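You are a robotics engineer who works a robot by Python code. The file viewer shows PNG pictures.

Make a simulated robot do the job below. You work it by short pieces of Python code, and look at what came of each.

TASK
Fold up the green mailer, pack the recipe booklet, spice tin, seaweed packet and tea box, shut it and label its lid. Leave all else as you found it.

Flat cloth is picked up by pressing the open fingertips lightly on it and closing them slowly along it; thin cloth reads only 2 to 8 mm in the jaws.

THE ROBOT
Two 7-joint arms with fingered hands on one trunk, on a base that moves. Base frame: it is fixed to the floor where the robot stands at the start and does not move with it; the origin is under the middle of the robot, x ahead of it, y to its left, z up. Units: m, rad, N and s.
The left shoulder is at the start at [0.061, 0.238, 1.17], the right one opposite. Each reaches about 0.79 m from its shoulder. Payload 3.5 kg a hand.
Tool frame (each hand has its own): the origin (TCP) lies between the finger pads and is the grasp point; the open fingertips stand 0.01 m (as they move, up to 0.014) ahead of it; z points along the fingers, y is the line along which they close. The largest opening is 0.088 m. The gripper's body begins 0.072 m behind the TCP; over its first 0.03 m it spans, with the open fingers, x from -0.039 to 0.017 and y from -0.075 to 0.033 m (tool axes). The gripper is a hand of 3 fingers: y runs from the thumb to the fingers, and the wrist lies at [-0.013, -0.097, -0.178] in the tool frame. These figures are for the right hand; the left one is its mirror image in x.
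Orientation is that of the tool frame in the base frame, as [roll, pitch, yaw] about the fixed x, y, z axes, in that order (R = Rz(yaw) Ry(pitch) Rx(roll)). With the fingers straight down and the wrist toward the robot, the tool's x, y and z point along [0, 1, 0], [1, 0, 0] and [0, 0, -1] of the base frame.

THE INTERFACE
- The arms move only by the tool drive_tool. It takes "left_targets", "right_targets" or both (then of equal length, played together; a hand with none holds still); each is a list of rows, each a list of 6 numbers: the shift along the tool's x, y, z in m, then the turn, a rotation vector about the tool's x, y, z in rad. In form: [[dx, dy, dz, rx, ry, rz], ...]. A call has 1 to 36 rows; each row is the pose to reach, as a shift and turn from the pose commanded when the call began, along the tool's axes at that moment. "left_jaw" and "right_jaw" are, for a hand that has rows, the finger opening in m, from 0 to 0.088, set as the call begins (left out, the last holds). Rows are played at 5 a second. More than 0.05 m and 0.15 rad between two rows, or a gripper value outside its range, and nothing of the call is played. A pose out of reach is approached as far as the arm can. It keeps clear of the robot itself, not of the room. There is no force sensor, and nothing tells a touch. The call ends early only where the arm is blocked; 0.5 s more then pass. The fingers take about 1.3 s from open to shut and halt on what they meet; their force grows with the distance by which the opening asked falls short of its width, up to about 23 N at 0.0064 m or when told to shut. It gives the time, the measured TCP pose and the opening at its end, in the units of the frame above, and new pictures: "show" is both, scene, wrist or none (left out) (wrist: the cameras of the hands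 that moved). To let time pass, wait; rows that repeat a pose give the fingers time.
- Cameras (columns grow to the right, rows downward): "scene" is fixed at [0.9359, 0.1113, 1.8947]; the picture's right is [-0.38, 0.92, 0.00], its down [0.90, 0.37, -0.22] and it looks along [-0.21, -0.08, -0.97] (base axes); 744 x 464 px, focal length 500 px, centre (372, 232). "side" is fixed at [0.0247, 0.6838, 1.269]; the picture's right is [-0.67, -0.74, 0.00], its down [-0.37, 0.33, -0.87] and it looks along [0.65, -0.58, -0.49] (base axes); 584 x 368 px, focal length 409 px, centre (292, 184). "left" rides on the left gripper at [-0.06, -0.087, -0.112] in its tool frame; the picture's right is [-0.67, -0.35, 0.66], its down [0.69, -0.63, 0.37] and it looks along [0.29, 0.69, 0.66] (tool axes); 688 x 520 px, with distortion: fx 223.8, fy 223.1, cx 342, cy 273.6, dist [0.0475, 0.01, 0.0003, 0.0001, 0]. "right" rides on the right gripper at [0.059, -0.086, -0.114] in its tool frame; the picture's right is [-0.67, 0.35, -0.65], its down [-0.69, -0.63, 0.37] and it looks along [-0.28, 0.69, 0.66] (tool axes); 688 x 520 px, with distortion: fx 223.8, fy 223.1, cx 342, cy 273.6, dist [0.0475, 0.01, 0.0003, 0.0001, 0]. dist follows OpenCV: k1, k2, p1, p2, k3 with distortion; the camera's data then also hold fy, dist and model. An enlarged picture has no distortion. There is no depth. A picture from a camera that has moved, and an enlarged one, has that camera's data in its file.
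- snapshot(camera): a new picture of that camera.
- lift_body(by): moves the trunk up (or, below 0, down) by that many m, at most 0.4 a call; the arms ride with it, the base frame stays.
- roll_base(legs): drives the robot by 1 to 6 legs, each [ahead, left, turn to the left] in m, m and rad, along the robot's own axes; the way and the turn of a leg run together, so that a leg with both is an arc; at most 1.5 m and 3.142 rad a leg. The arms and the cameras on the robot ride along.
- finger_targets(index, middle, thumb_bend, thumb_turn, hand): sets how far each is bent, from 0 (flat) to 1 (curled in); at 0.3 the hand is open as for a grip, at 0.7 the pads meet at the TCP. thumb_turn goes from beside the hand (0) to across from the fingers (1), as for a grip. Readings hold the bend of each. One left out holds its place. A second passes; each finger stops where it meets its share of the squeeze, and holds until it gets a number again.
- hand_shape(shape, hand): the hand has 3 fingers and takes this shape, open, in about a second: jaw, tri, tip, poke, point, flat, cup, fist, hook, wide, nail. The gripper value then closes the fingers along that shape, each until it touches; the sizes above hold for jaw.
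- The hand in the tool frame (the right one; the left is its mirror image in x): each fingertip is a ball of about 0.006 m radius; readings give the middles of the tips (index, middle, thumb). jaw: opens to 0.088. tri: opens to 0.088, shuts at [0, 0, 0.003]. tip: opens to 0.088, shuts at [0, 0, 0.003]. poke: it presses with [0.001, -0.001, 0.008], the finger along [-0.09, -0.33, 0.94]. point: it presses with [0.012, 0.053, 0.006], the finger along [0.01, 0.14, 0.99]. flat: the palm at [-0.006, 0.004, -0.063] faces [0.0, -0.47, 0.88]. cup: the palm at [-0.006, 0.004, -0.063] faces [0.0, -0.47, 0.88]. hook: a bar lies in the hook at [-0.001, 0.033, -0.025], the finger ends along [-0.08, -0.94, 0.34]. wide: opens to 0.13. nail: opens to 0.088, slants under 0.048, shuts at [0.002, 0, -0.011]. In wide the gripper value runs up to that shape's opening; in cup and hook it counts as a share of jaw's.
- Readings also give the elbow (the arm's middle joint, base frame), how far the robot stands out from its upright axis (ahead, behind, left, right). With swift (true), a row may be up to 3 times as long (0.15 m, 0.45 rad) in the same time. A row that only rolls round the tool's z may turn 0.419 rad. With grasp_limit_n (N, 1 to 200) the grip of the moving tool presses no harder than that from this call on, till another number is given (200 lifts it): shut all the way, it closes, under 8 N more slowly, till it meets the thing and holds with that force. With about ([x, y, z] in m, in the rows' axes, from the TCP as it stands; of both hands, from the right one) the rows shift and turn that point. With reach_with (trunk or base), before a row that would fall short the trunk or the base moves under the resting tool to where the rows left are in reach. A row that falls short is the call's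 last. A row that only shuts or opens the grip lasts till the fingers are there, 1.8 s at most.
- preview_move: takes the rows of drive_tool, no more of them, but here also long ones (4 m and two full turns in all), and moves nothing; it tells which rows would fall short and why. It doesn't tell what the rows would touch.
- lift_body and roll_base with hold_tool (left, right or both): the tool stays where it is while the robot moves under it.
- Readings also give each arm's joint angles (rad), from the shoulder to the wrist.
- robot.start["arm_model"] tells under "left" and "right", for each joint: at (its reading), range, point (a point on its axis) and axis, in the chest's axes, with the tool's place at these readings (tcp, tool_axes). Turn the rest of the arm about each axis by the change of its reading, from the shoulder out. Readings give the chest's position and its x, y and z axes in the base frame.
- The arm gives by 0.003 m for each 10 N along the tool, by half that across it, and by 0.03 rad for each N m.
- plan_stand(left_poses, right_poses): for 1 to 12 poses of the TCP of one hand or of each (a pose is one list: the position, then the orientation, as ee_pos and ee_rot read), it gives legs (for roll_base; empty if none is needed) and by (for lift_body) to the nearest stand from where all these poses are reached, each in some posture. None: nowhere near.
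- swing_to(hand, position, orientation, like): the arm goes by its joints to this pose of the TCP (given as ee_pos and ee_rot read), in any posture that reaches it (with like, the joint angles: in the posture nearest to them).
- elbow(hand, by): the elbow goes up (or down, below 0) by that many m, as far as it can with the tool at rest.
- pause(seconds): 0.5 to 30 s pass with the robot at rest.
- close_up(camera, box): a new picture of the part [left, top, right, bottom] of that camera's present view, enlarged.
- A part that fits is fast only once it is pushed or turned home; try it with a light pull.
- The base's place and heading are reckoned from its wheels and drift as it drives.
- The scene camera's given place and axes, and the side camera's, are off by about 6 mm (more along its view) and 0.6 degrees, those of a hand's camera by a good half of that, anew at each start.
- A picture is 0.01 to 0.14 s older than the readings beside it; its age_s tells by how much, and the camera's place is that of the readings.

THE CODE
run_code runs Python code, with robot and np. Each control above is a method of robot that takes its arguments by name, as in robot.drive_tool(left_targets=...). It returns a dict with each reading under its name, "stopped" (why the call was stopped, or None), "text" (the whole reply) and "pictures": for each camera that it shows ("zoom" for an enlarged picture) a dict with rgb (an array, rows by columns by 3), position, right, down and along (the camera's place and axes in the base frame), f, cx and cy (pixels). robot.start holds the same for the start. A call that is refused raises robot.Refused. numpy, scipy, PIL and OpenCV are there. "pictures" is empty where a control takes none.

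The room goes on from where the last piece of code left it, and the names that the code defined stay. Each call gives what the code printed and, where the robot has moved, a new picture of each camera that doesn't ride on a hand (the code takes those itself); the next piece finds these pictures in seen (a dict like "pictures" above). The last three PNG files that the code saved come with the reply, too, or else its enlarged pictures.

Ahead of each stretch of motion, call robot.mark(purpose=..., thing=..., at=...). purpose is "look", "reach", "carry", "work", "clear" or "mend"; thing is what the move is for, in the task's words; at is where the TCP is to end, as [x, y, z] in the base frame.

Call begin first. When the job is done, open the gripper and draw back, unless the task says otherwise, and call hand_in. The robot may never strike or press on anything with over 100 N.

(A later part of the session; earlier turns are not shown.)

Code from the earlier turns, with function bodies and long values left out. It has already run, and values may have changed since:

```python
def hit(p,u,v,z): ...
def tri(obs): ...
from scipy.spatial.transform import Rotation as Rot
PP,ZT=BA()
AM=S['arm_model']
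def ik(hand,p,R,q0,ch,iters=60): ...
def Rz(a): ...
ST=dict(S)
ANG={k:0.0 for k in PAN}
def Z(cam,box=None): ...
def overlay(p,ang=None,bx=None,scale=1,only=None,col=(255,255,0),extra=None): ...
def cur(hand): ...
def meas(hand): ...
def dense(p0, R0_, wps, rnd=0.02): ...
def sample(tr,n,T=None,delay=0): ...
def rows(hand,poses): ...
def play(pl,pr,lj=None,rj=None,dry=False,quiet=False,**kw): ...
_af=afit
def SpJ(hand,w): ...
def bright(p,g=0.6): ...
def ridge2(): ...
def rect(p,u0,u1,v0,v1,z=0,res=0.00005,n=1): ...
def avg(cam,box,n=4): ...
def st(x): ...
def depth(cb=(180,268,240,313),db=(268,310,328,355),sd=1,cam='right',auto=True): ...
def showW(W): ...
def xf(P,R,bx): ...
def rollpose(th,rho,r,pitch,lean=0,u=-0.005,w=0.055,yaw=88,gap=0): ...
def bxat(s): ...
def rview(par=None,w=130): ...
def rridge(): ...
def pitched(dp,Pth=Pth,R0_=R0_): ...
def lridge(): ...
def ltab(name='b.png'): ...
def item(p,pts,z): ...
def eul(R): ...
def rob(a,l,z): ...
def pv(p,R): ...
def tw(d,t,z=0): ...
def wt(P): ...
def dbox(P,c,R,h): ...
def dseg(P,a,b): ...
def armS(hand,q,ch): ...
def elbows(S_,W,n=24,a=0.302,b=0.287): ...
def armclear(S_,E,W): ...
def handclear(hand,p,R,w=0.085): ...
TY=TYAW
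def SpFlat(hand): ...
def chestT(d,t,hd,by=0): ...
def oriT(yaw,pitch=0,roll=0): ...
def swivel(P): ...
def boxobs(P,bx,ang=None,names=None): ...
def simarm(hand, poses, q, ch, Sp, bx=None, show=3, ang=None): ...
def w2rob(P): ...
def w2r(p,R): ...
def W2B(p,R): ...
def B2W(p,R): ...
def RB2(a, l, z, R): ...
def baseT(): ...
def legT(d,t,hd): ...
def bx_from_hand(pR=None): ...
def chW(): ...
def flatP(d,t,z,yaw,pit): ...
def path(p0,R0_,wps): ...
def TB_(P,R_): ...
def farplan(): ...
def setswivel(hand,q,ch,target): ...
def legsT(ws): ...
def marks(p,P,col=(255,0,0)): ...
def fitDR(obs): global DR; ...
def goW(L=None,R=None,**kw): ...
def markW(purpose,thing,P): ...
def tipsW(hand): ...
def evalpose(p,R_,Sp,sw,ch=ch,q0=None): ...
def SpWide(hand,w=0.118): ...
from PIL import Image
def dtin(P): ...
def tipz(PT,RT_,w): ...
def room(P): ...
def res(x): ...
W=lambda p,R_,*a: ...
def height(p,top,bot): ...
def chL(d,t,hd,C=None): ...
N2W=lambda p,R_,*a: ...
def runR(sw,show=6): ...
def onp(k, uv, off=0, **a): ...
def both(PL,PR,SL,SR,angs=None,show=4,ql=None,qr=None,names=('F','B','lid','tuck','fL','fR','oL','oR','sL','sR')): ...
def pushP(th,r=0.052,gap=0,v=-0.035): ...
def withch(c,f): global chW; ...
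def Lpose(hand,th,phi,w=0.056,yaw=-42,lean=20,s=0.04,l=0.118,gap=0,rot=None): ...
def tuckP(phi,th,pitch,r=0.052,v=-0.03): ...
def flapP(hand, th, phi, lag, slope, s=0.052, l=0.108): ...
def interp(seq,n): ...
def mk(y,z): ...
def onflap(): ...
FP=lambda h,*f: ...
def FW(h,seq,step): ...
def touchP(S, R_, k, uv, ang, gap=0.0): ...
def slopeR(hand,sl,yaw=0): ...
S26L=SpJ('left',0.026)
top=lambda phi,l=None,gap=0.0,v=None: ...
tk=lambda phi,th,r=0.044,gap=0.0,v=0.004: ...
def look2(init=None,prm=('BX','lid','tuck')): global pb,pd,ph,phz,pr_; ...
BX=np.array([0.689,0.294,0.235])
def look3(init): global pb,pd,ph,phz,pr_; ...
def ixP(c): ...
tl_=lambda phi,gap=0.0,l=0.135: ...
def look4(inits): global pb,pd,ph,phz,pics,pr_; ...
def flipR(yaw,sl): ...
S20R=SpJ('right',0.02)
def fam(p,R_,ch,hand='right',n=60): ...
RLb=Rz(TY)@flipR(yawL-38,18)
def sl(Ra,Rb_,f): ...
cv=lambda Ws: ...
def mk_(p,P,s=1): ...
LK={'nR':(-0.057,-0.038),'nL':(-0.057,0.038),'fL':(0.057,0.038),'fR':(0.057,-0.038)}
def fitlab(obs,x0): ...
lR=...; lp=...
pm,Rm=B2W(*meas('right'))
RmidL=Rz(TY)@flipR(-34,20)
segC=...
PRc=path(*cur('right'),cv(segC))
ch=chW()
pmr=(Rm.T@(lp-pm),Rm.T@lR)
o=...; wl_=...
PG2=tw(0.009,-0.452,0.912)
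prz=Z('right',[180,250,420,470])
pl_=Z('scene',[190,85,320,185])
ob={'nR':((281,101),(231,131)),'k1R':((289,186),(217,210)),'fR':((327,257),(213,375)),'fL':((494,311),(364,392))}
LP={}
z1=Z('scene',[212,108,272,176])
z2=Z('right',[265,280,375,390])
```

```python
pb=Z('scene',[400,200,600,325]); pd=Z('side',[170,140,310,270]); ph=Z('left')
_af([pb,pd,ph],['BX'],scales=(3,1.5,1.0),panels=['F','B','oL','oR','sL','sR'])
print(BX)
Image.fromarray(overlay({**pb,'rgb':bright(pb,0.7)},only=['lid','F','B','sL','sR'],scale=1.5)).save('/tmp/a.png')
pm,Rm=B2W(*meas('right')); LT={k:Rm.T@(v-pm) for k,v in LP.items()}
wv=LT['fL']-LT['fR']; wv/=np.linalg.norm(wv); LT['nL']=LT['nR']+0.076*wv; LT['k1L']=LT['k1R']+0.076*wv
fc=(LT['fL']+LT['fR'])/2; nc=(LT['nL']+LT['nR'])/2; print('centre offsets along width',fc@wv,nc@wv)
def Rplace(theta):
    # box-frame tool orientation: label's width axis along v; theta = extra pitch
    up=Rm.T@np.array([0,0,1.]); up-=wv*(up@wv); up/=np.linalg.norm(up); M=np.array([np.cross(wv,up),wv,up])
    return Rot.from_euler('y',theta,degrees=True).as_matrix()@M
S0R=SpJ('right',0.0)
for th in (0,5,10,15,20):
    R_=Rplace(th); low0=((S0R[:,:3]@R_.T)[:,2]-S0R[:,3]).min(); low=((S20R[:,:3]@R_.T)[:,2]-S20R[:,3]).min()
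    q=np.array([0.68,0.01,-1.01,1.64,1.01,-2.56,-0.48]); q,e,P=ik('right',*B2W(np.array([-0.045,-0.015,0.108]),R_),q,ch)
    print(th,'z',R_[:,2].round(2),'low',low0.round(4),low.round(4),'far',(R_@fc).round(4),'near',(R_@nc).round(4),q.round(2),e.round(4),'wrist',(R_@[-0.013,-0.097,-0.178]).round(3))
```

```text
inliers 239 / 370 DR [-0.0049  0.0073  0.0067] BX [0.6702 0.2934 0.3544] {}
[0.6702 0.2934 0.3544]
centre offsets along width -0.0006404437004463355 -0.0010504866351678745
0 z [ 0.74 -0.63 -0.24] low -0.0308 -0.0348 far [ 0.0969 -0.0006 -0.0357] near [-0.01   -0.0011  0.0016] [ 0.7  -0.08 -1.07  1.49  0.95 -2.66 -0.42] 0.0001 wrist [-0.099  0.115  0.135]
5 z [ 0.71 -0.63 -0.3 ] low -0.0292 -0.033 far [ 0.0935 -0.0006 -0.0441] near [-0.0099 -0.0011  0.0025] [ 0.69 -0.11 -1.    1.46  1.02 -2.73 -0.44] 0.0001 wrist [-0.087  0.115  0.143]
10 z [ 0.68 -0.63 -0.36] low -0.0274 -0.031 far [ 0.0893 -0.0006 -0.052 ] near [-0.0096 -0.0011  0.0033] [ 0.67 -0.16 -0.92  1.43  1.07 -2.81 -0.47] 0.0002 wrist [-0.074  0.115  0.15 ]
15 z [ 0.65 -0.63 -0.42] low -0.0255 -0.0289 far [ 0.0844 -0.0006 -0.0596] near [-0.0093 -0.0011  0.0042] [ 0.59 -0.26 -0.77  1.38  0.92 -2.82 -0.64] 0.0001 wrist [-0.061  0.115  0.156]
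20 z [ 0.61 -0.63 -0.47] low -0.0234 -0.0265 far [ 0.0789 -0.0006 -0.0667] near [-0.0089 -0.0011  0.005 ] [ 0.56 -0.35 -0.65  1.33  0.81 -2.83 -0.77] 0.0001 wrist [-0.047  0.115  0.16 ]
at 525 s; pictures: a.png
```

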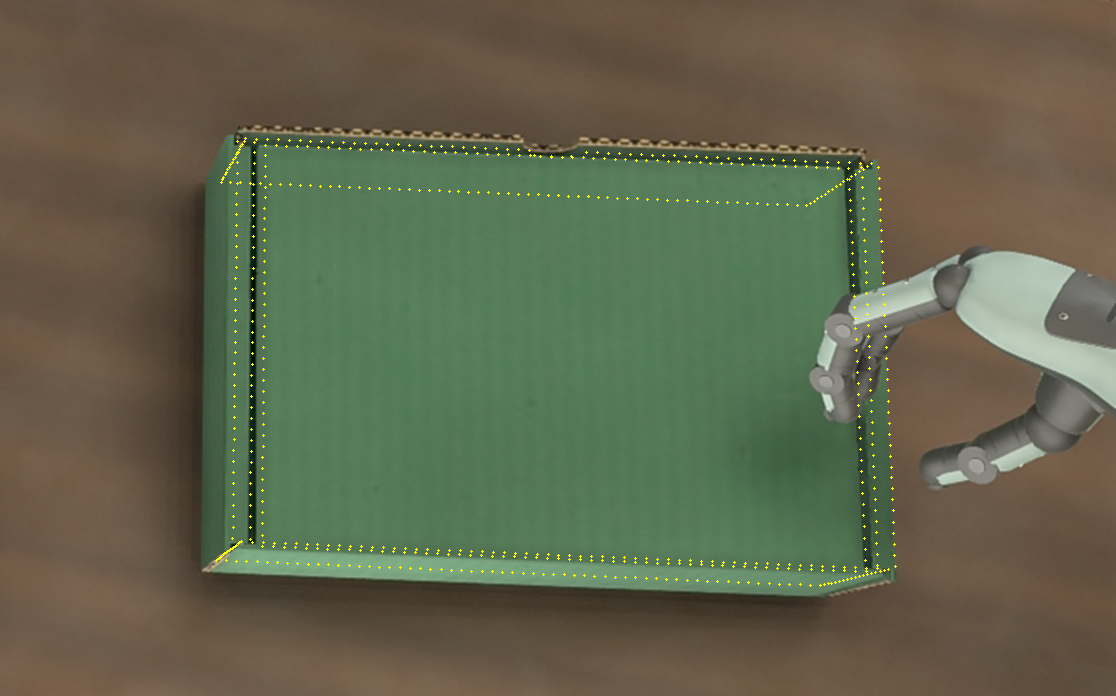

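```python
ANG.update(F=87.5)
RP=Rot.from_euler('x',2,degrees=True).as_matrix()@Rplace(4)
print('far',(RP@fc).round(4),[ (RP@LT[k]).round(4) for k in ('fL','fR','nL','nR')],'low',((S0R[:,:3]@RP.T)[:,2]-S0R[:,3]).min())
VL=-0.015; UF=0.056
Ppre=np.array([UF-(RP@fc)[0]-0.002,VL-(RP@fc)[1],0.0765-(RP@fc)[2]+0.02]); print(Ppre)
RPw=B2W(Ppre,RP)[1]; R0w=B2W(*cur('right'))[1]
segC=[(tw(0.115,-0.33,0.922),sl(R0w,RPw,0.25),0.04,0.06),(tw(0.17,-0.12,0.93),sl(R0w,RPw,0.65),0.046,0.08),W(Ppre+[0,-0.05,0.005],RP,0.046,0.03),W(Ppre,RP,0.025)]
PRc=path(*cur('right'),cv(segC)); print(len(PRc))
simarm('right',[B2W(*x) for x in PRc],np.array(ST['right_joint angles']),ch,S0R,show=99)
ql,qr=both(None,PRc,S26L,S0R,show=4)
play(None,PRc,dry=True)
Pdn=Ppre+[-0.003,0,-0.029]
for yw in (-42,-50,-58):
    Rl=slopeR('left',62,yw); tp=touchP(S26L,Rl,'lid',(0.1545+0.037,VL+0.008),{'lid':90},0)
    PLl=path(*cur('left'),[(tp[0]+[0,0.01,0.03],Rl,0.04),(*tp,0.02)]); print(yw,tp[0].round(3))
    both(PLl,[(Pdn,RP)]*len(PLl),S26L,S20R,show=99,qr=qr)
```

```text
far [ 0.0942  0.0008 -0.0424] [array([ 0.0942,  0.0384, -0.0411]), array([ 0.0942, -0.0367, -0.0437]), array([-0.0099,  0.0368,  0.0036]), array([-0.0099, -0.0391,  0.001 ])] low -0.028670627231536464
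[-0.0402 -0.0158  0.1389]
17
0 err 0.0001 tcp [ 0.02 -0.44  0.91] elb [-0.19 -0.4   1.32] sw 149 q [-0.57  1.97 -0.44  2.19  0.27 -0.78 -0.62] mg 0.32
16 err 0.0001 tcp [0.17 0.13 0.92] elb [ 0.04 -0.06  1.05] sw 57 q [ 1.01  0.05 -1.23  1.55  1.6  -2.78 -0.02] mg 0.08
{'disp': (0.034, 1)}
0  | l e0.000 sw-52 mg0.85 [ 0.6  0.7 -0.5  1.7  2.  -1.6 -1.3] | r e0.000 sw149 mg0.32 [-0.6  2.  -0.4  2.2  0.3 -0.8 -0.6]
4  | l e0.000 sw-52 mg0.85 [ 0.6  0.7 -0.5  1.7  2.  -1.6 -1.3] | r e0.000 sw93 mg0.23 [ 0.   1.4 -0.5  2.3  0.9 -1.6 -1.1]
8  | l e0.000 sw-52 mg0.85 [ 0.6  0.7 -0.5  1.7  2.  -1.6 -1.3] | r e0.000 sw56 mg0.29 [ 0.4  0.8 -0.7  2.2  1.1 -2.4 -0.7]
12  | l e0.000 sw-52 mg0.85 [ 0.6  0.7 -0.5  1.7  2.  -1.6 -1.3] | r e0.000 sw60 mg0.05 [ 0.9  0.4 -1.2  1.9  1.6 -2.8 -0. ]
16  | l e0.000 sw-52 mg0.85 [ 0.6  0.7 -0.5  1.7  2.  -1.6 -1.3] | r e0.000 sw57 mg0.08 [ 1.   0.1 -1.2  1.6  1.6 -2.8 -0. ]
{}
17 rows every row is in reach
right fingertips at the last pose, as now bent (base frame): [[0.635, 0.267, 0.921], [0.639, 0.282, 0.92], [0.638, 0.271, 0.929]]
-42 [ 0.041 -0.006  0.086]
0  | l e0.000 sw-51 mg0.87 [ 0.6  0.7 -0.5  1.6  1.9 -1.5 -1.3] | r e0.000 sw52 mg0.22 [ 0.9  0.  -1.2  1.5  1.4 -2.6 -0.2]
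5  | l e0.000 sw-43 mg0.80 [ 0.7  0.4 -0.6  1.4  1.8 -1.4 -1.3] | r e0.000 sw52 mg0.22 [ 0.9  0.  -1.2  1.5  1.4 -2.6 -0.2]
{'l:B': (0.0186, 5, 9), 'l:lid': (0.0005, 5, 19), 'r:F': (0.0114, 5, 22), 'r:lid': (0.0031, 0, 23), 'r:tuck': (0.0081, 0, 23), 'hands': (0.025, 5)}
-50 [ 0.041 -0.006  0.086]
0  | l e0.000 sw-51 mg0.88 [ 0.6  0.7 -0.5  1.6  2.  -1.6 -1.3] | r e0.000 sw52 mg0.22 [ 0.9  0.  -1.2  1.5  1.4 -2.6 -0.2]
5  | l e0.000 sw-44 mg0.79 [ 0.8  0.4 -0.6  1.3  1.9 -1.6 -1.4] | r e0.000 sw52 mg0.22 [ 0.9  0.  -1.2  1.5  1.4 -2.6 -0.2]
{'l:B': (0.0168, 5, 9), 'l:lid': (0.0005, 5, 19), 'r:F': (0.0114, 5, 22), 'r:lid': (0.0031, 0, 23), 'r:tuck': (0.0081, 0, 23), 'hands': (0.028, 5)}
-58 [ 0.041 -0.006  0.086]
0  | l e0.000 sw-51 mg0.88 [ 0.6  0.7 -0.5  1.6  2.  -1.6 -1.3] | r e0.000 sw52 mg0.22 [ 0.9  0.  -1.2  1.5  1.4 -2.6 -0.2]
5  | l e0.000 sw-46 mg0.77 [ 0.8  0.4 -0.6  1.2  2.  -1.7 -1.5] | r e0.000 sw52 mg0.22 [ 0.9  0.  -1.2  1.5  1.4 -2.6 -0.2]
{'l:B': (0.0154, 5, 9), 'l:lid': (0.0005, 5, 19), 'r:F': (0.0114, 5, 22), 'r:lid': (0.0031, 0, 23), 'r:tuck': (0.0081, 0, 23)}
at 525 s; pictures: scene, side
```

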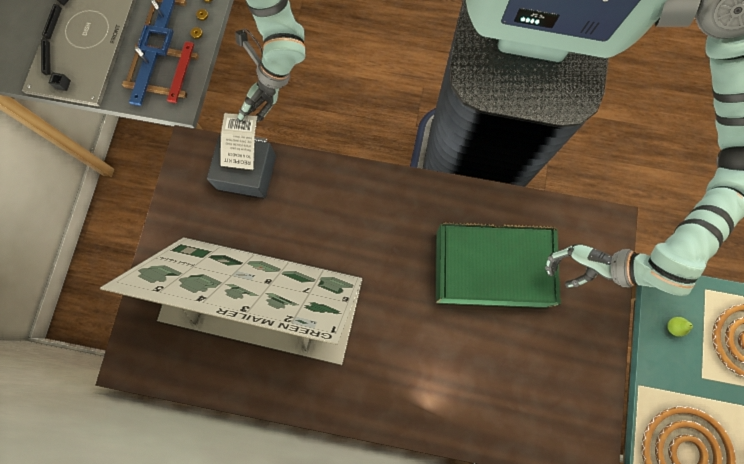

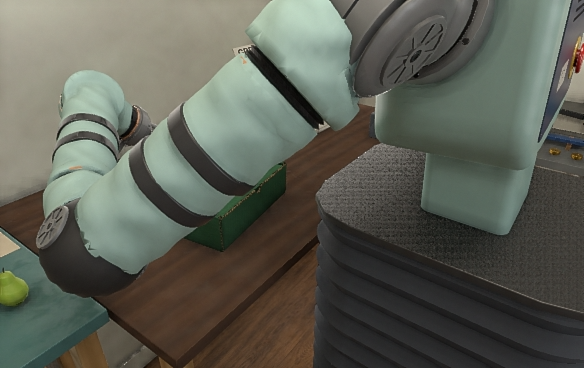

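```python
Rmid=Rz(np.radians(6))@RPw
segC=[(tw(0.125,-0.33,0.922),sl(R0w,Rmid,0.45),0.04,0.06),(tw(0.185,-0.12,0.925),Rmid,0.046,0.08),W(Ppre+[0.005,-0.06,0.003],sl(W2B(Ppre,Rmid)[1],RP,0.5),0.046,0.03),W(Ppre,RP,0.025)]
PRc=path(*cur('right'),cv(segC)); print(len(PRc))
ql,qr=both(None,PRc,S26L,S0R,show=3)
wl_=9
for p,R_ in PRc:
    p,R_=B2W(p,R_); C=np.array([p+R_@v for v in LT.values()]); o=room(C); wl_=min(wl_,o['board'].min(),)
print(wl_)
txt=robot.preview_move(right_targets=rows('right',PRc))['text']; print(txt[:60])
if wl_>0.035 and txt.startswith('every row'):
    markW('carry','label',B2W(Ppre,RP)[0]); r=play(None,PRc)
    prz=Z('right',[180,230,440,470]); pb=Z('scene',[420,195,580,315]); ph=Z('left')
    Image.fromarray(bright(prz,0.8)).save('/tmp/a.png'); Image.fromarray(bright(pb,0.8)).save('/tmp/b.png'); Image.fromarray(bright(ph,0.8)).save('/tmp/c.png')
```

```text
17
0  | l e0.000 sw-52 mg0.85 [ 0.6  0.7 -0.5  1.7  2.  -1.6 -1.3] | r e0.000 sw149 mg0.32 [-0.6  2.  -0.4  2.2  0.3 -0.8 -0.6]
3  | l e0.000 sw-52 mg0.85 [ 0.6  0.7 -0.5  1.7  2.  -1.6 -1.3] | r e0.000 sw105 mg0.26 [-0.1  1.5 -0.4  2.3  0.8 -1.3 -1.2]
6  | l e0.000 sw-52 mg0.85 [ 0.6  0.7 -0.5  1.7  2.  -1.6 -1.3] | r e0.000 sw75 mg0.24 [ 0.3  1.1 -0.6  2.3  1.  -1.9 -1.1]
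9  | l e0.000 sw-52 mg0.85 [ 0.6  0.7 -0.5  1.7  2.  -1.6 -1.3] | r e0.000 sw52 mg0.36 [ 0.5  0.7 -0.8  2.2  1.1 -2.4 -0.8]
12  | l e0.000 sw-52 mg0.85 [ 0.6  0.7 -0.5  1.7  2.  -1.6 -1.3] | r e0.000 sw30 mg0.05 [ 0.6  0.2 -0.8  1.9  1.1 -2.8 -0.6]
15  | l e0.000 sw-52 mg0.85 [ 0.6  0.7 -0.5  1.7  2.  -1.6 -1.3] | r e0.000 sw19 mg0.05 [ 0.6 -0.1 -0.9  1.6  0.9 -2.8 -0.6]
16  | l e0.000 sw-52 mg0.85 [ 0.6  0.7 -0.5  1.7  2.  -1.6 -1.3] | r e0.000 sw18 mg0.06 [ 0.6 -0.2 -0.9  1.5  0.9 -2.8 -0.5]
{}
0.04822102577973225
every row is in reach
right fingertips at the last pose, as 
17 rows; clock 529.6
left tcp [0.033  0.1024 0.1362] err mm [ 1.9 -0.7  1.2] rad [-0.001 -0.005  0.001] open 0.0239 bend [0.58, 0.58, 0.6, 1.0] 
    tips [[0.0182, 0.0897, 0.131], [0.0272, 0.0813, 0.1379], [0.047, 0.1148, 0.1342]] 
    q [0.578, 0.696, -0.473, 1.688, 1.962, -1.548, -1.265] elb [-0.178  0.408  0.254]
right tcp [-0.0392 -0.0148  0.1413] err mm [1.  1.  2.4] rad [0.001 0.002 0.001] open 0.0 bend [0.7, 0.71, 0.71, 1.0] 
    tips [[-0.0416, -0.0217, 0.1404], [-0.0322, -0.0079, 0.1375], [-0.0364, -0.0173, 0.1467]] 
    q [0.627, -0.166, -0.888, 1.557, 1.002, -2.88, -0.454] elb [-0.278 -0.136  0.201]
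at 530 s; pictures: scene, side, a.png, b.png, c.png
```

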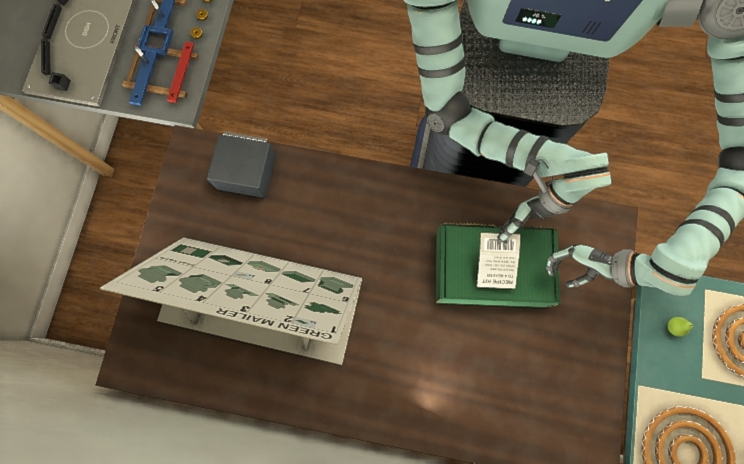

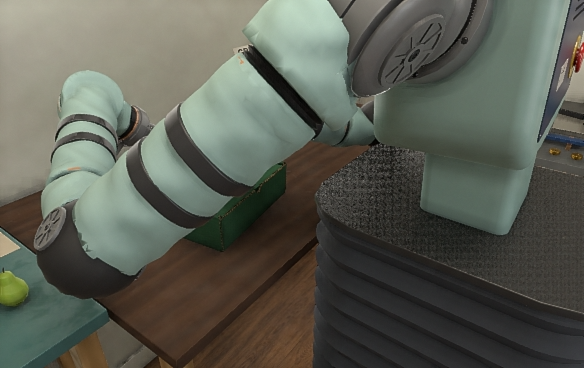

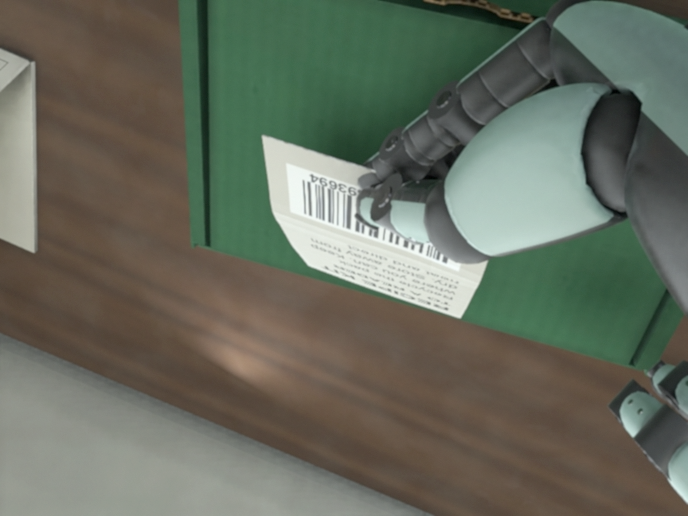

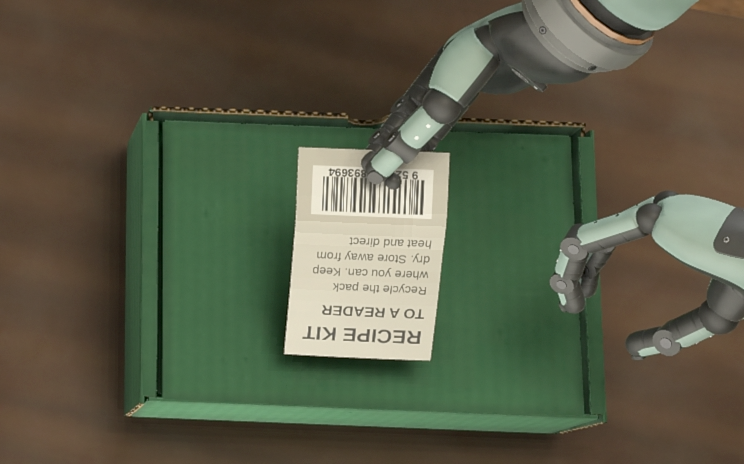

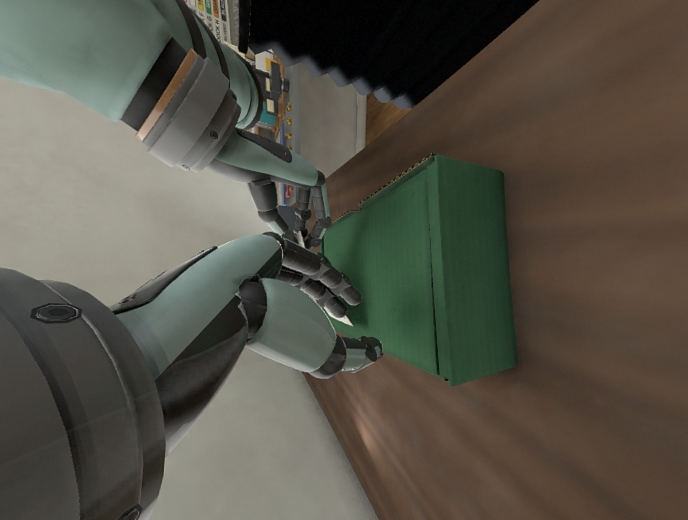

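```python
ob={'nR':((262,135),(298,147)),'k1R':((273,211),(296,221)),'fR':((309,267),(284,354)),'fL':((461,318),(430,361))}
I3=np.eye(3); LB={}
for k,(a,b) in ob.items():
    X,e=tri([(prz,*a),(pb,*b)]); LB[k]=W2B(X,I3)[0]; print(k,LB[k].round(4),np.round(e,4))
d=LB['fL']-LB['fR']; print('yaw',np.degrees(np.arctan2(-d[0],d[1])),'roll',np.degrees(np.arcsin(d[2]/np.linalg.norm(d))))
# lid corners in scene at z=0.0755
for uv in ((164,121),(571,136),(163,395),(584,413)): print(W2B(hit(pb,*uv,ZT+0.0755),I3)[0].round(4))
X,e=tri([(prz,209,247),(pb,163,395)]); print('lid back right',W2B(X,I3)[0].round(4),e)
print(AM['right']['range'][5])
```

```text
nR [-0.0473 -0.0557  0.1416] [0.0006 0.0006]
k1R [-0.0102 -0.0551  0.1317] [0.0008 0.0008]
fR [ 0.0544 -0.0534  0.0918] [0.0004 0.0004]
fL [0.0554 0.0227 0.0951] [0.0007 0.0007]
yaw -0.7293488867164027 roll 2.491001835416112
[-0.0744 -0.1157  0.0755]
[-0.0752  0.1095  0.0755]
[ 0.0774 -0.1148  0.0755]
[0.0774 0.1107 0.0755]
lid back right [ 0.0772 -0.1155  0.0768] [0.0006342656130489731, 0.0006342656130489189]
[-2.86234, 2.86234]
at 530 s; pictures: none, as the robot has not moved
```

```python
tL=np.array(ST['left_fingertips']); print(tL)
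def lvl(R_):
    # turn about tool x so that index and thumb tips are level
    from scipy.optimize import brentq
    f=lambda a:((R_@Rot.from_euler('x',a).as_matrix())@(tL[0]-tL[2]))[2]
    return R_@Rot.from_euler('x',brentq(f,-0.4,0.4)).as_matrix()
RlP2=lvl(slopeR('left',66,-44)); print((tL@RlP2.T).round(4))
mid=(tL[0]+tL[2])/2
def pressL(u,v,R_,z=0.076): return np.array([u,v,z+0.006])-R_@mid
Lp=pressL(0.037,-0.0155,RlP2); print(Lp)
wr=[(np.array([-0.0375,-0.0158,0.1215]),RP,0.008),(np.array([-0.042,-0.0158,0.1095]),RP,0.004)]
wl=[(Lp+[0,0.02,0.04],RlP2,0.03,0.02),(Lp+[0,0,0.028],RlP2,0.02)]
tl=dense(*cur('left'),wl); tr=dense(*cur('right'),wr); n=7
PLl=sample(tl,n); PRr=sample(tr,n)
both(PLl,PRr,S26L,S0R,show=3)
print(robot.preview_move(left_targets=rows('left',PLl),right_targets=rows('right',PRr))['text'][:200])
```

```text
[[-0.0048  0.0194  0.0032]
 [ 0.0093  0.0196  0.0034]
 [ 0.0008 -0.0186  0.0029]]
[[-0.0162 -0.0115 -0.0036]
 [-0.0071 -0.0207  0.002 ]
 [ 0.0145  0.0115 -0.0036]]
[ 0.0379 -0.0155  0.0856]
0  | l e0.000 sw-51 mg0.87 [ 0.6  0.7 -0.5  1.6  2.  -1.6 -1.3] | r e0.000 sw24 mg0.04 [ 0.6 -0.1 -0.9  1.5  1.  -2.8 -0.5]
3  | l e0.000 sw-48 mg0.90 [ 0.8  0.5 -0.6  1.5  2.  -1.6 -1.2] | r e0.000 sw28 mg0.14 [ 0.7 -0.1 -1.   1.5  1.  -2.7 -0.5]
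6  | l e0.000 sw-46 mg0.80 [ 0.8  0.4 -0.6  1.3  1.9 -1.6 -1.2] | r e0.000 sw30 mg0.18 [ 0.7 -0.1 -1.   1.5  1.  -2.7 -0.5]
{'l:lid': (0.0286, 6, 9), 'r:F': (0.0145, 6, 22), 'r:lid': (0.0065, 6, 23), 'r:tuck': (0.0131, 6, 23)}
every row is in reach
left fingertips at the last pose, as now bent (base frame): [[0.696, 0.282, 0.894], [0.708, 0.277, 0.9], [0.716, 0.315, 0.893]]
right fingertips at the last pose, as now bent (ba
at 530 s; pictures: scene, side
```

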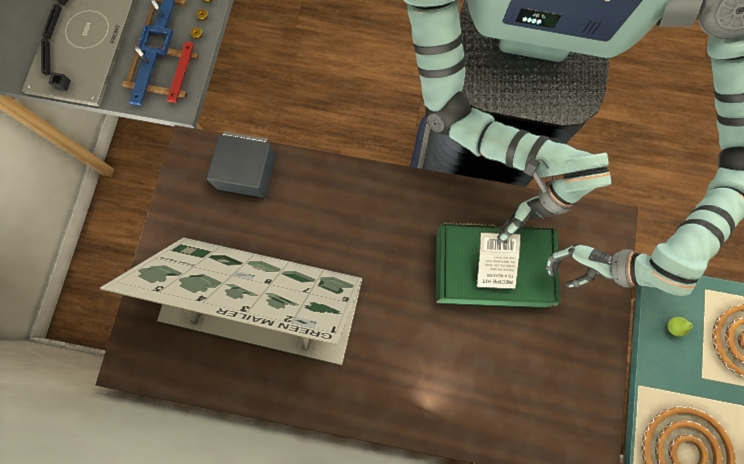

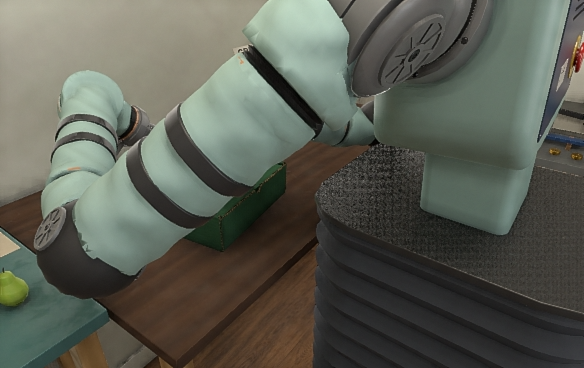

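```python
markW('carry','label',B2W(*wr[-1][:2])[0]); r=play(PLl,PRr)
prz=Z('right',[180,230,440,470]); pb=Z('scene',[420,195,580,315]); ph=Z('left',[240,180,520,420])
Image.fromarray(bright(prz,0.8)).save('/tmp/a.png'); Image.fromarray(bright(pb,0.8)).save('/tmp/b.png'); Image.fromarray(bright(ph,0.8)).save('/tmp/c.png')
```

```text
7 rows; clock 532.1
left tcp [ 0.0406 -0.0168  0.1138] err mm [ 2.7 -1.4  0.3] rad [-0.    -0.003 -0.002] open 0.0239 bend [0.58, 0.58, 0.6, 1.0] 
    tips [[0.0243, -0.0283, 0.1102], [0.0334, -0.0375, 0.1158], [0.0551, -0.0054, 0.1103]] 
    q [0.817, 0.401, -0.635, 1.325, 1.925, -1.557, -1.244] elb [-0.135  0.305  0.259]
right tcp [-0.0411 -0.0162  0.1109] err mm [ 0.9 -0.4  1.4] rad [0.001 0.002 0.001] open 0.0 bend [0.7, 0.71, 0.71, 1.0] 
    tips [[-0.0428, -0.0225, 0.1091], [-0.0336, -0.0099, 0.1073], [-0.0377, -0.018, 0.115]] 
    q [0.773, -0.037, -1.086, 1.515, 1.204, -2.747, -0.288] elb [-0.244 -0.169  0.221]
at 532 s; pictures: scene, side, a.png, b.png, c.png
```

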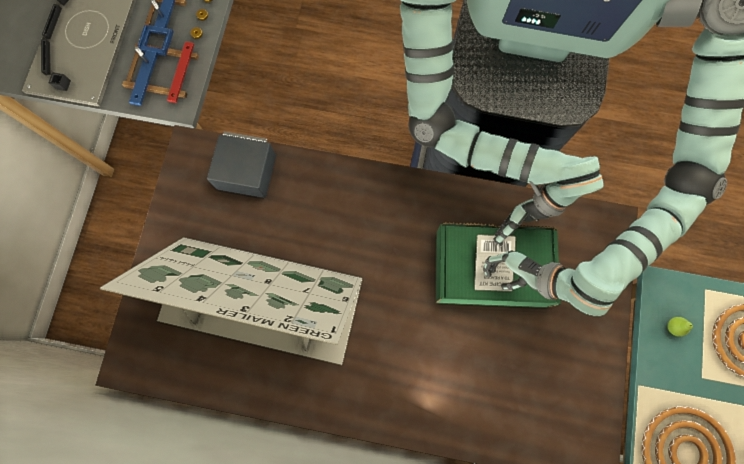

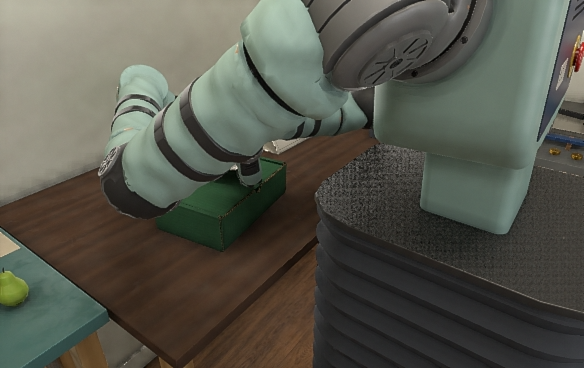

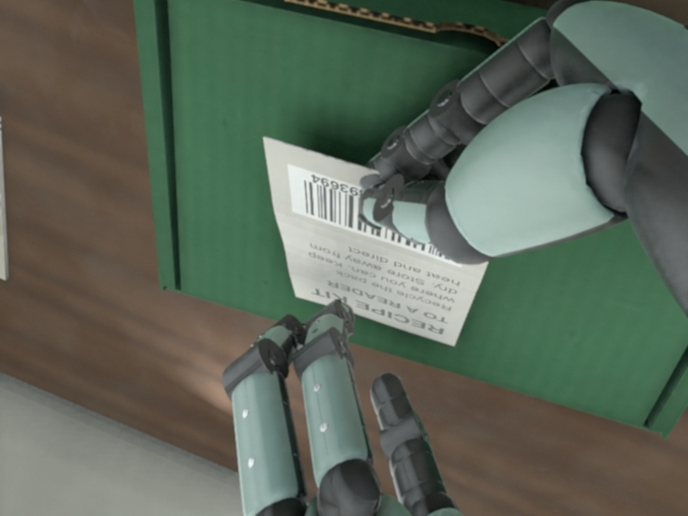

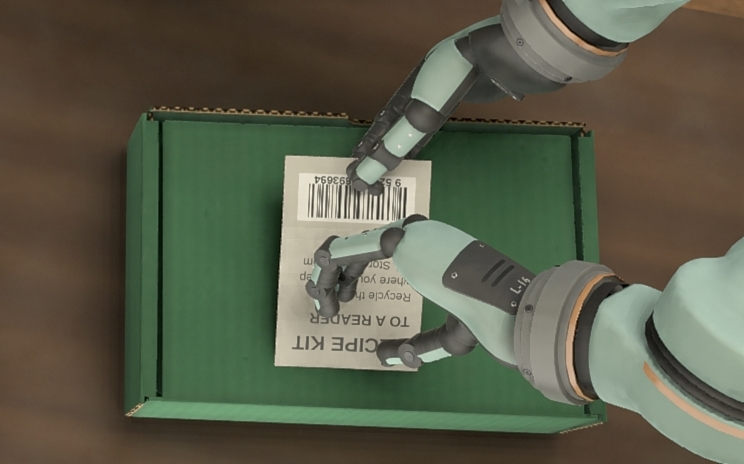

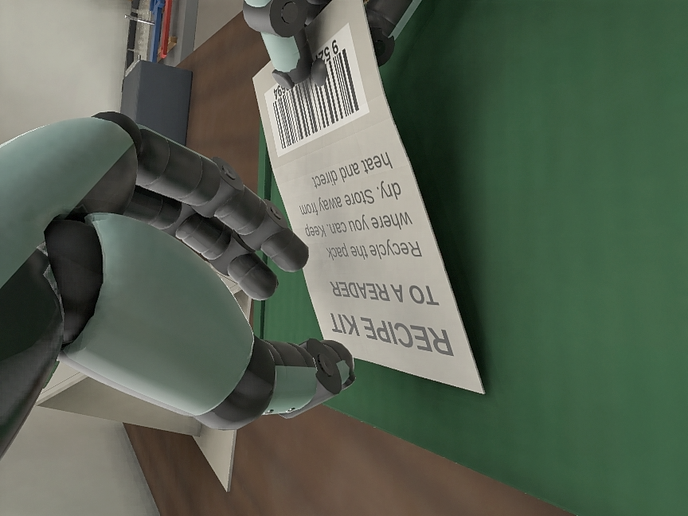

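```python
for k,o in {'fR':[(prz,295,297),(pb,275,366)],'fL':[(prz,456,346),(ph,484,393)],'nR':[(prz,263,137),(pb,285,155)]}.items():
    X,e=tri(o); print(k,W2B(X,I3)[0].round(4),np.round(e,4))
Lp=pressL(0.0365,-0.0145,RlP2,z=0.0745)
markW('work','label: press its far end onto the lid',B2W(Lp,RlP2)[0])
tl=dense(*cur('left'),[(Lp+[0,0,0.012],RlP2,0.008),(Lp,RlP2,0.004)]); n=6
PLl=sample(tl,n); p0=cur('right')[0]; PRr=[(p0+np.array([0.004,0,-0.0005])*f,RP) for f in (0,0,0.2,0.6,1,1)]
r=play(PLl,PRr)
prz=Z('right',[180,230,440,470]); pb=Z('scene',[420,195,580,315]); ph=Z('left',[240,180,520,420])
Image.fromarray(bright(prz,0.8)).save('/tmp/a.png'); Image.fromarray(bright(pb,0.8)).save('/tmp/b.png'); Image.fromarray(bright(ph,0.8)).save('/tmp/c.png')
```

```text
fR [ 0.0586 -0.0555  0.0742] [0.0012 0.0012]
fL [0.0583 0.0198 0.0764] [0.0015 0.0015]
nR [-0.0501 -0.0566  0.1112] [0.0009 0.0009]
6 rows; clock 533.8
left tcp [ 0.039  -0.0166  0.0863] err mm [ 1.6 -2.1  2.3] rad [ 0.    -0.005 -0.003] open 0.0255 bend [0.58, 0.58, 0.58, 1.0] 
    tips [[0.0227, -0.028, 0.0827], [0.0318, -0.0372, 0.0883], [0.0532, -0.0049, 0.0841]] 
    q [0.785, 0.372, -0.635, 1.264, 1.892, -1.529, -1.326] elb [-0.139  0.298  0.249]
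right tcp [-0.0375 -0.0146  0.1105] err mm [0.5 1.2 1.5] rad [-0.001  0.002  0.   ] open 0.0 bend [0.71, 0.71, 0.71, 1.0] 
    tips [[-0.0392, -0.021, 0.1087], [-0.0306, -0.0086, 0.1059], [-0.0341, -0.0165, 0.1146]] 
    q [0.86, -0.002, -1.155, 1.497, 1.292, -2.686, -0.243] elb [-0.227 -0.175  0.238]
at 534 s; pictures: scene, side, a.png, b.png, c.png
```

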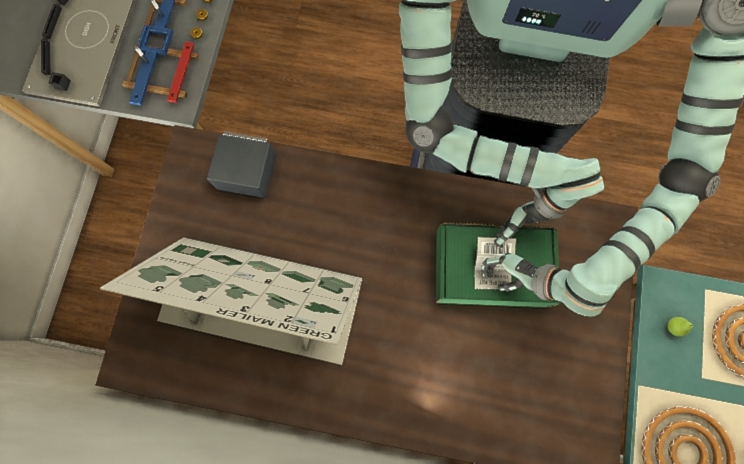

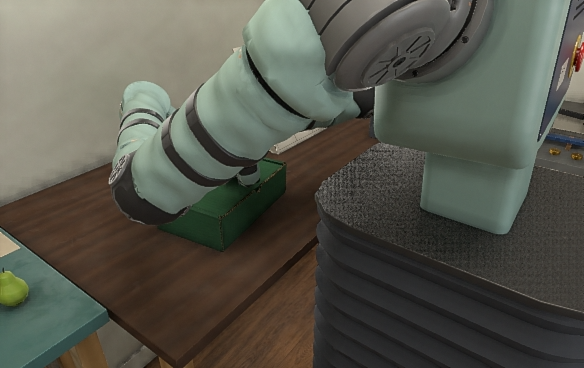

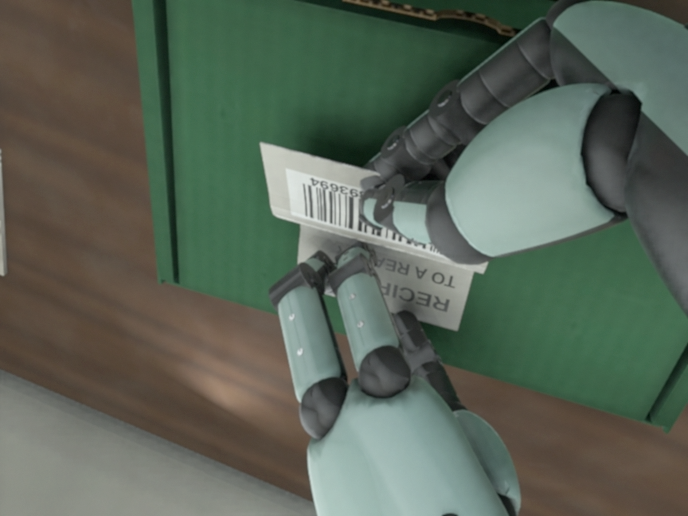

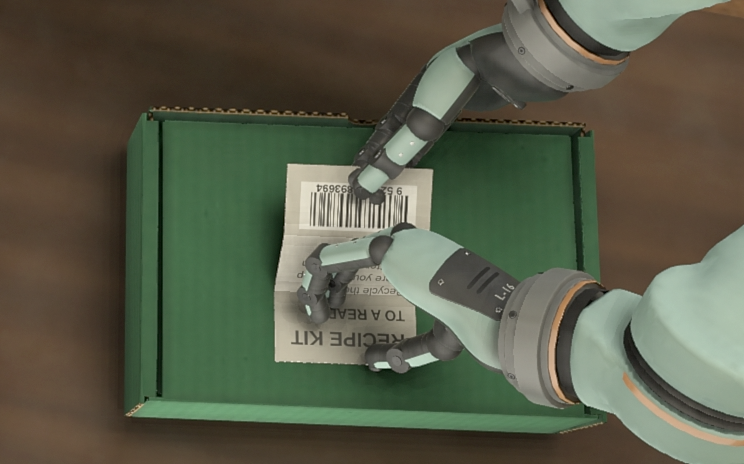

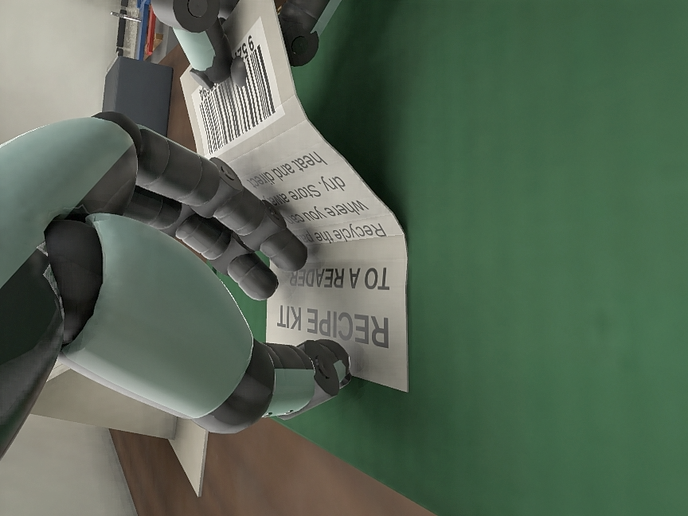

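```python
p0=cur('right')[0]; S14R=SpJ('right',0.014)
Rw2=Rz(np.radians(14))@RP
wr=[(p0+[-0.012,0,0.003],Rz(np.radians(3))@RP,0.006),(p0+[-0.045,-0.004,0.006],Rw2,0.012)]
PRr=[(p0+[0,0,0.001],RP)]+path(p0+[0,0,0.001],RP,wr); print(len(PRr))
both(None,PRr,S26L,S14R,show=2)
txt=robot.preview_move(right_targets=rows('right',PRr))['text']; print(txt[:60])
if txt.startswith('every row'):
    markW('clear','label: let go of its end',B2W(*PRr[-1])[0]); r=play(None,PRr,rj=0.014)
    prz=Z('right',[180,230,440,470]); pb=Z('scene',[420,195,580,315]); ph=Z('left',[240,150,520,420])
    Image.fromarray(bright(prz,0.8)).save('/tmp/a.png'); Image.fromarray(bright(pb,0.8)).save('/tmp/b.png'); Image.fromarray(bright(ph,0.8)).save('/tmp/c.png')
```

```text
10
0  | l e0.000 sw-44 mg0.76 [ 0.8  0.4 -0.6  1.2  1.9 -1.5 -1.3] | r e0.000 sw47 mg0.22 [ 0.9  0.  -1.2  1.5  1.3 -2.6 -0.3]
2  | l e0.000 sw-44 mg0.76 [ 0.8  0.4 -0.6  1.2  1.9 -1.5 -1.3] | r e0.000 sw47 mg0.18 [ 0.9  0.  -1.2  1.5  1.3 -2.7 -0.3]
4  | l e0.000 sw-44 mg0.76 [ 0.8  0.4 -0.6  1.2  1.9 -1.5 -1.3] | r e0.000 sw47 mg0.16 [ 0.8  0.  -1.2  1.6  1.3 -2.7 -0.2]
6  | l e0.000 sw-44 mg0.76 [ 0.8  0.4 -0.6  1.2  1.9 -1.5 -1.3] | r e0.000 sw47 mg0.14 [ 0.8  0.1 -1.2  1.7  1.3 -2.7 -0.3]
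8  | l e0.000 sw-44 mg0.76 [ 0.8  0.4 -0.6  1.2  1.9 -1.5 -1.3] | r e0.000 sw48 mg0.13 [ 0.8  0.1 -1.3  1.8  1.3 -2.7 -0.3]
9  | l e0.000 sw-44 mg0.76 [ 0.8  0.4 -0.6  1.2  1.9 -1.5 -1.3] | r e0.000 sw48 mg0.13 [ 0.8  0.1 -1.3  1.8  1.3 -2.7 -0.3]
{'l:B': (0.0203, 9, 9), 'l:lid': (-0.0009, 9, 9), 'r:F': (0.0084, 4, 23), 'r:lid': (0.0043, 0, 23), 'r:tuck': (0.008, 3, 23), 'hands': (0.021, 0)}
every row is in reach
right fingertips at the last pose, as 
10 rows; clock 537.3
left tcp [ 0.0385 -0.0165  0.0866] err mm [ 1.2 -2.   2.6] rad [ 0.002 -0.005  0.   ] open 0.0246 bend [0.58, 0.58, 0.59, 1.0] 
    tips [[0.0223, -0.028, 0.083], [0.0315, -0.0372, 0.0886], [0.0525, -0.0042, 0.0829]] 
    q [0.787, 0.372, -0.635, 1.265, 1.892, -1.529, -1.321] elb [-0.14   0.299  0.249]
right tcp [-0.083  -0.0197  0.1153] err mm [-0.   0.1  0.3] rad [-0.004 -0.002  0.005] open 0.0131 bend [0.64, 0.63, 0.64, 1.0] 
    tips [[-0.0874, -0.0251, 0.1032], [-0.0793, -0.0119, 0.1006], [-0.0763, -0.0208, 0.1276]] 
    q [1.073, 0.187, -1.489, 1.827, 1.492, -2.534, -0.127] elb [-0.187 -0.223  0.283]
at 537 s; pictures: scene, side, a.png, b.png, c.png
```

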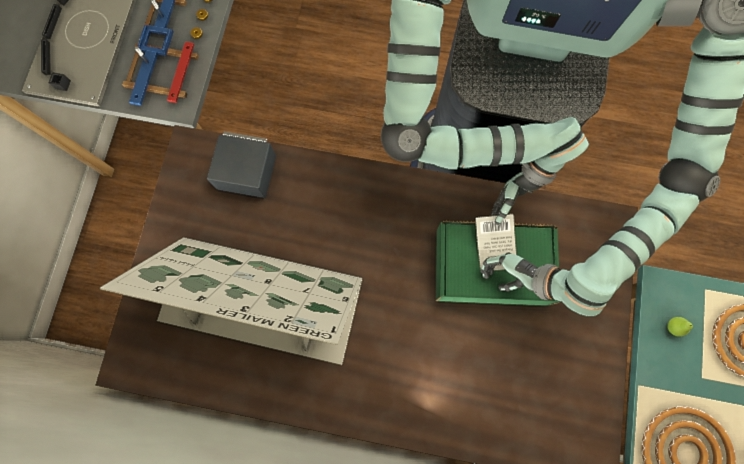

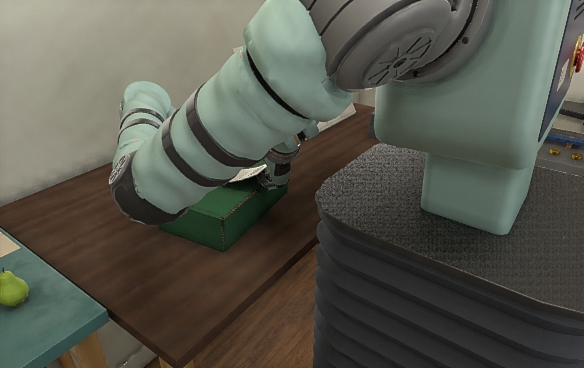

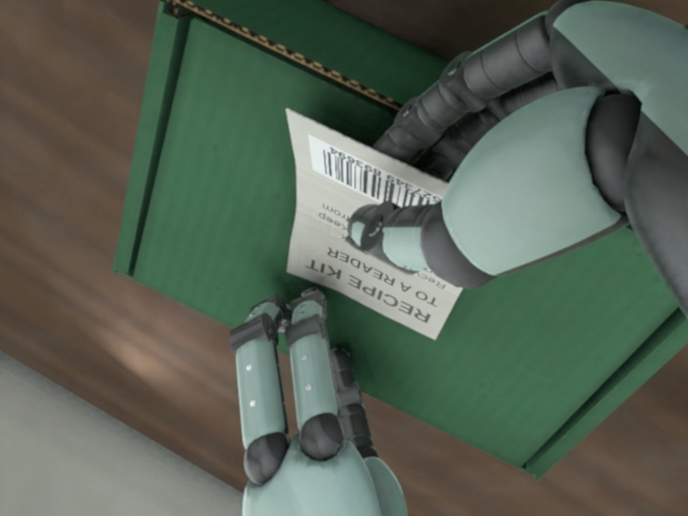

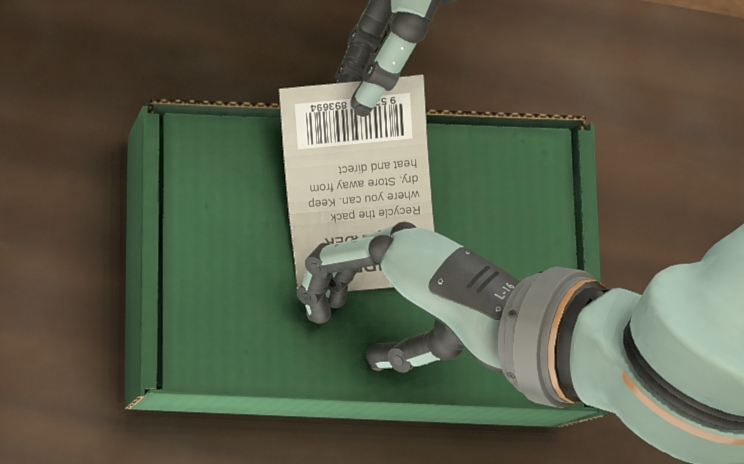

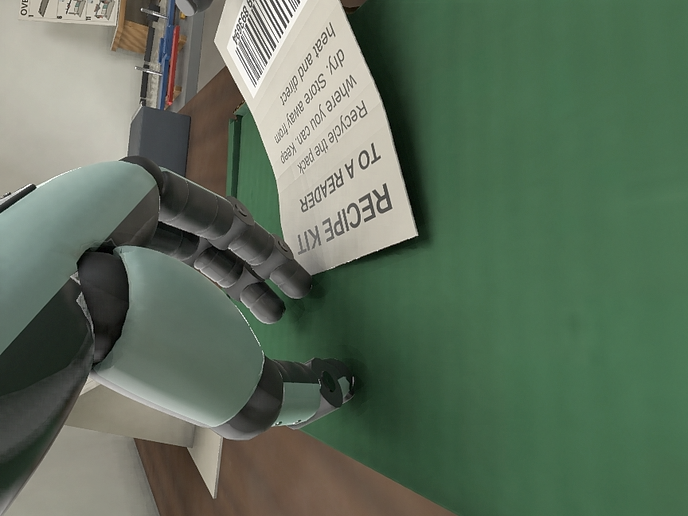

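```python
z1=Z('right',[270,250,380,340]); z2=Z('side',[225,140,305,200]); z3=Z('scene',[470,195,530,240]); z4=Z('left')
Image.fromarray(bright(z1,0.6)).save('/tmp/a.png'); Image.fromarray(np.vstack([bright(z2,0.6)[:,:580],])).save('/tmp/b.png'); Image.fromarray(bright(z4,0.7)).save('/tmp/c.png')
for k,o in {'fR':[(prz,287,271),(pb,297,293)],'fL':[(prz,436,338),(ph,417,236)],'nR':[(prz,286,108),(pb,279,89)],'k1R':[(prz,296,168),(pb,283,160)]}.items():
    X,e=tri(o); print(k,W2B(X,I3)[0].round(4),np.round(e,4))
print(W2B(hit(pb,424,75,ZT+0.113),I3)[0].round(4))
```

```text
fR [ 0.0187 -0.0429  0.0745] [0.0006 0.0006]
fL [0.0114 0.031  0.0786] [0.0016 0.0016]
nR [-0.0872 -0.0594  0.1081] [0.0012 0.0012]
k1R [-0.052  -0.0534  0.0896] [0.0008 0.0008]
[-0.0964  0.0186  0.113 ]
at 537 s; pictures: a.png, b.png, c.png
```

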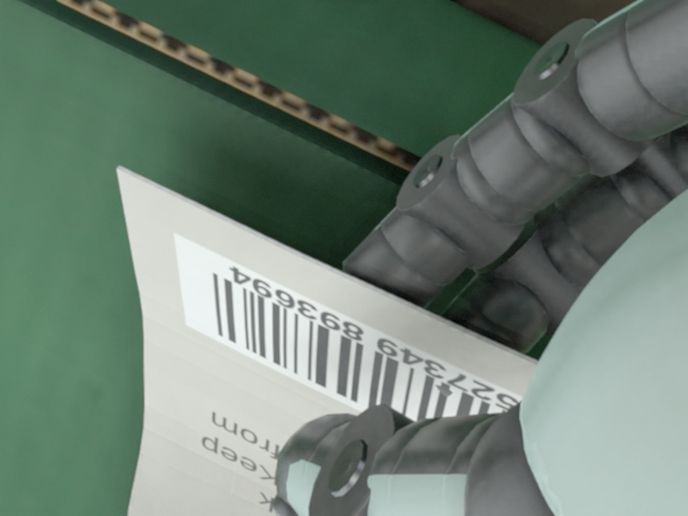

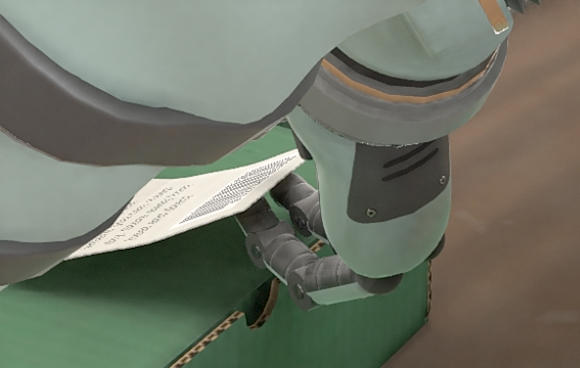

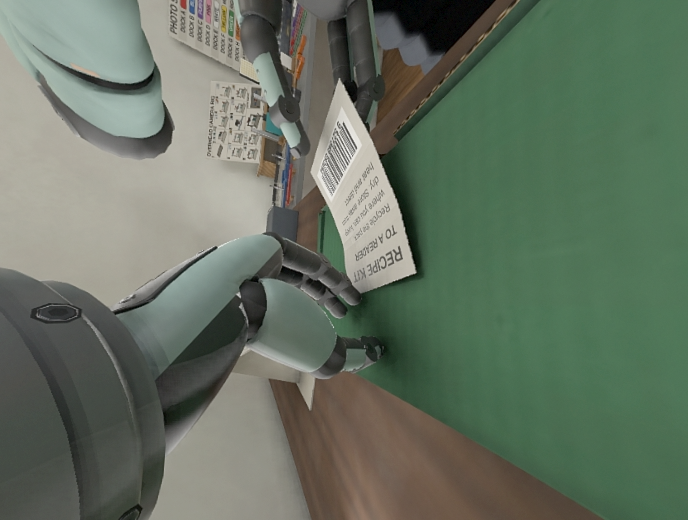

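```python
s=robot.snapshot(camera='right'); print(s['text'][:1500])
pd=Z('side',[170,140,310,270]); pb=Z('scene',[420,195,580,315]); 
for uv in ((164,114),(571,129),(163,388),(584,406)): print(W2B(hit(pb,*uv,ZT+0.0755),I3)[0].round(4))
z2=Z('side',[243,160,273,185]); z5=Z('left',[320,70,400,150])
Image.fromarray(bright(z2,0.6)).save('/tmp/a.png'); Image.fromarray(bright(z5,0.6)).save('/tmp/b.png'); Image.fromarray(overlay({**pb,'rgb':bright(pb,0.7)},only=['lid'],scale=1.5)).save('/tmp/c.png')
```

```text
taken
[-0.0784 -0.1158  0.0755]
[-0.0792  0.1096  0.0755]
[ 0.0736 -0.1149  0.0755]
[0.0737 0.1108 0.0755]
at 537 s; pictures: a.png, b.png, c.png
```

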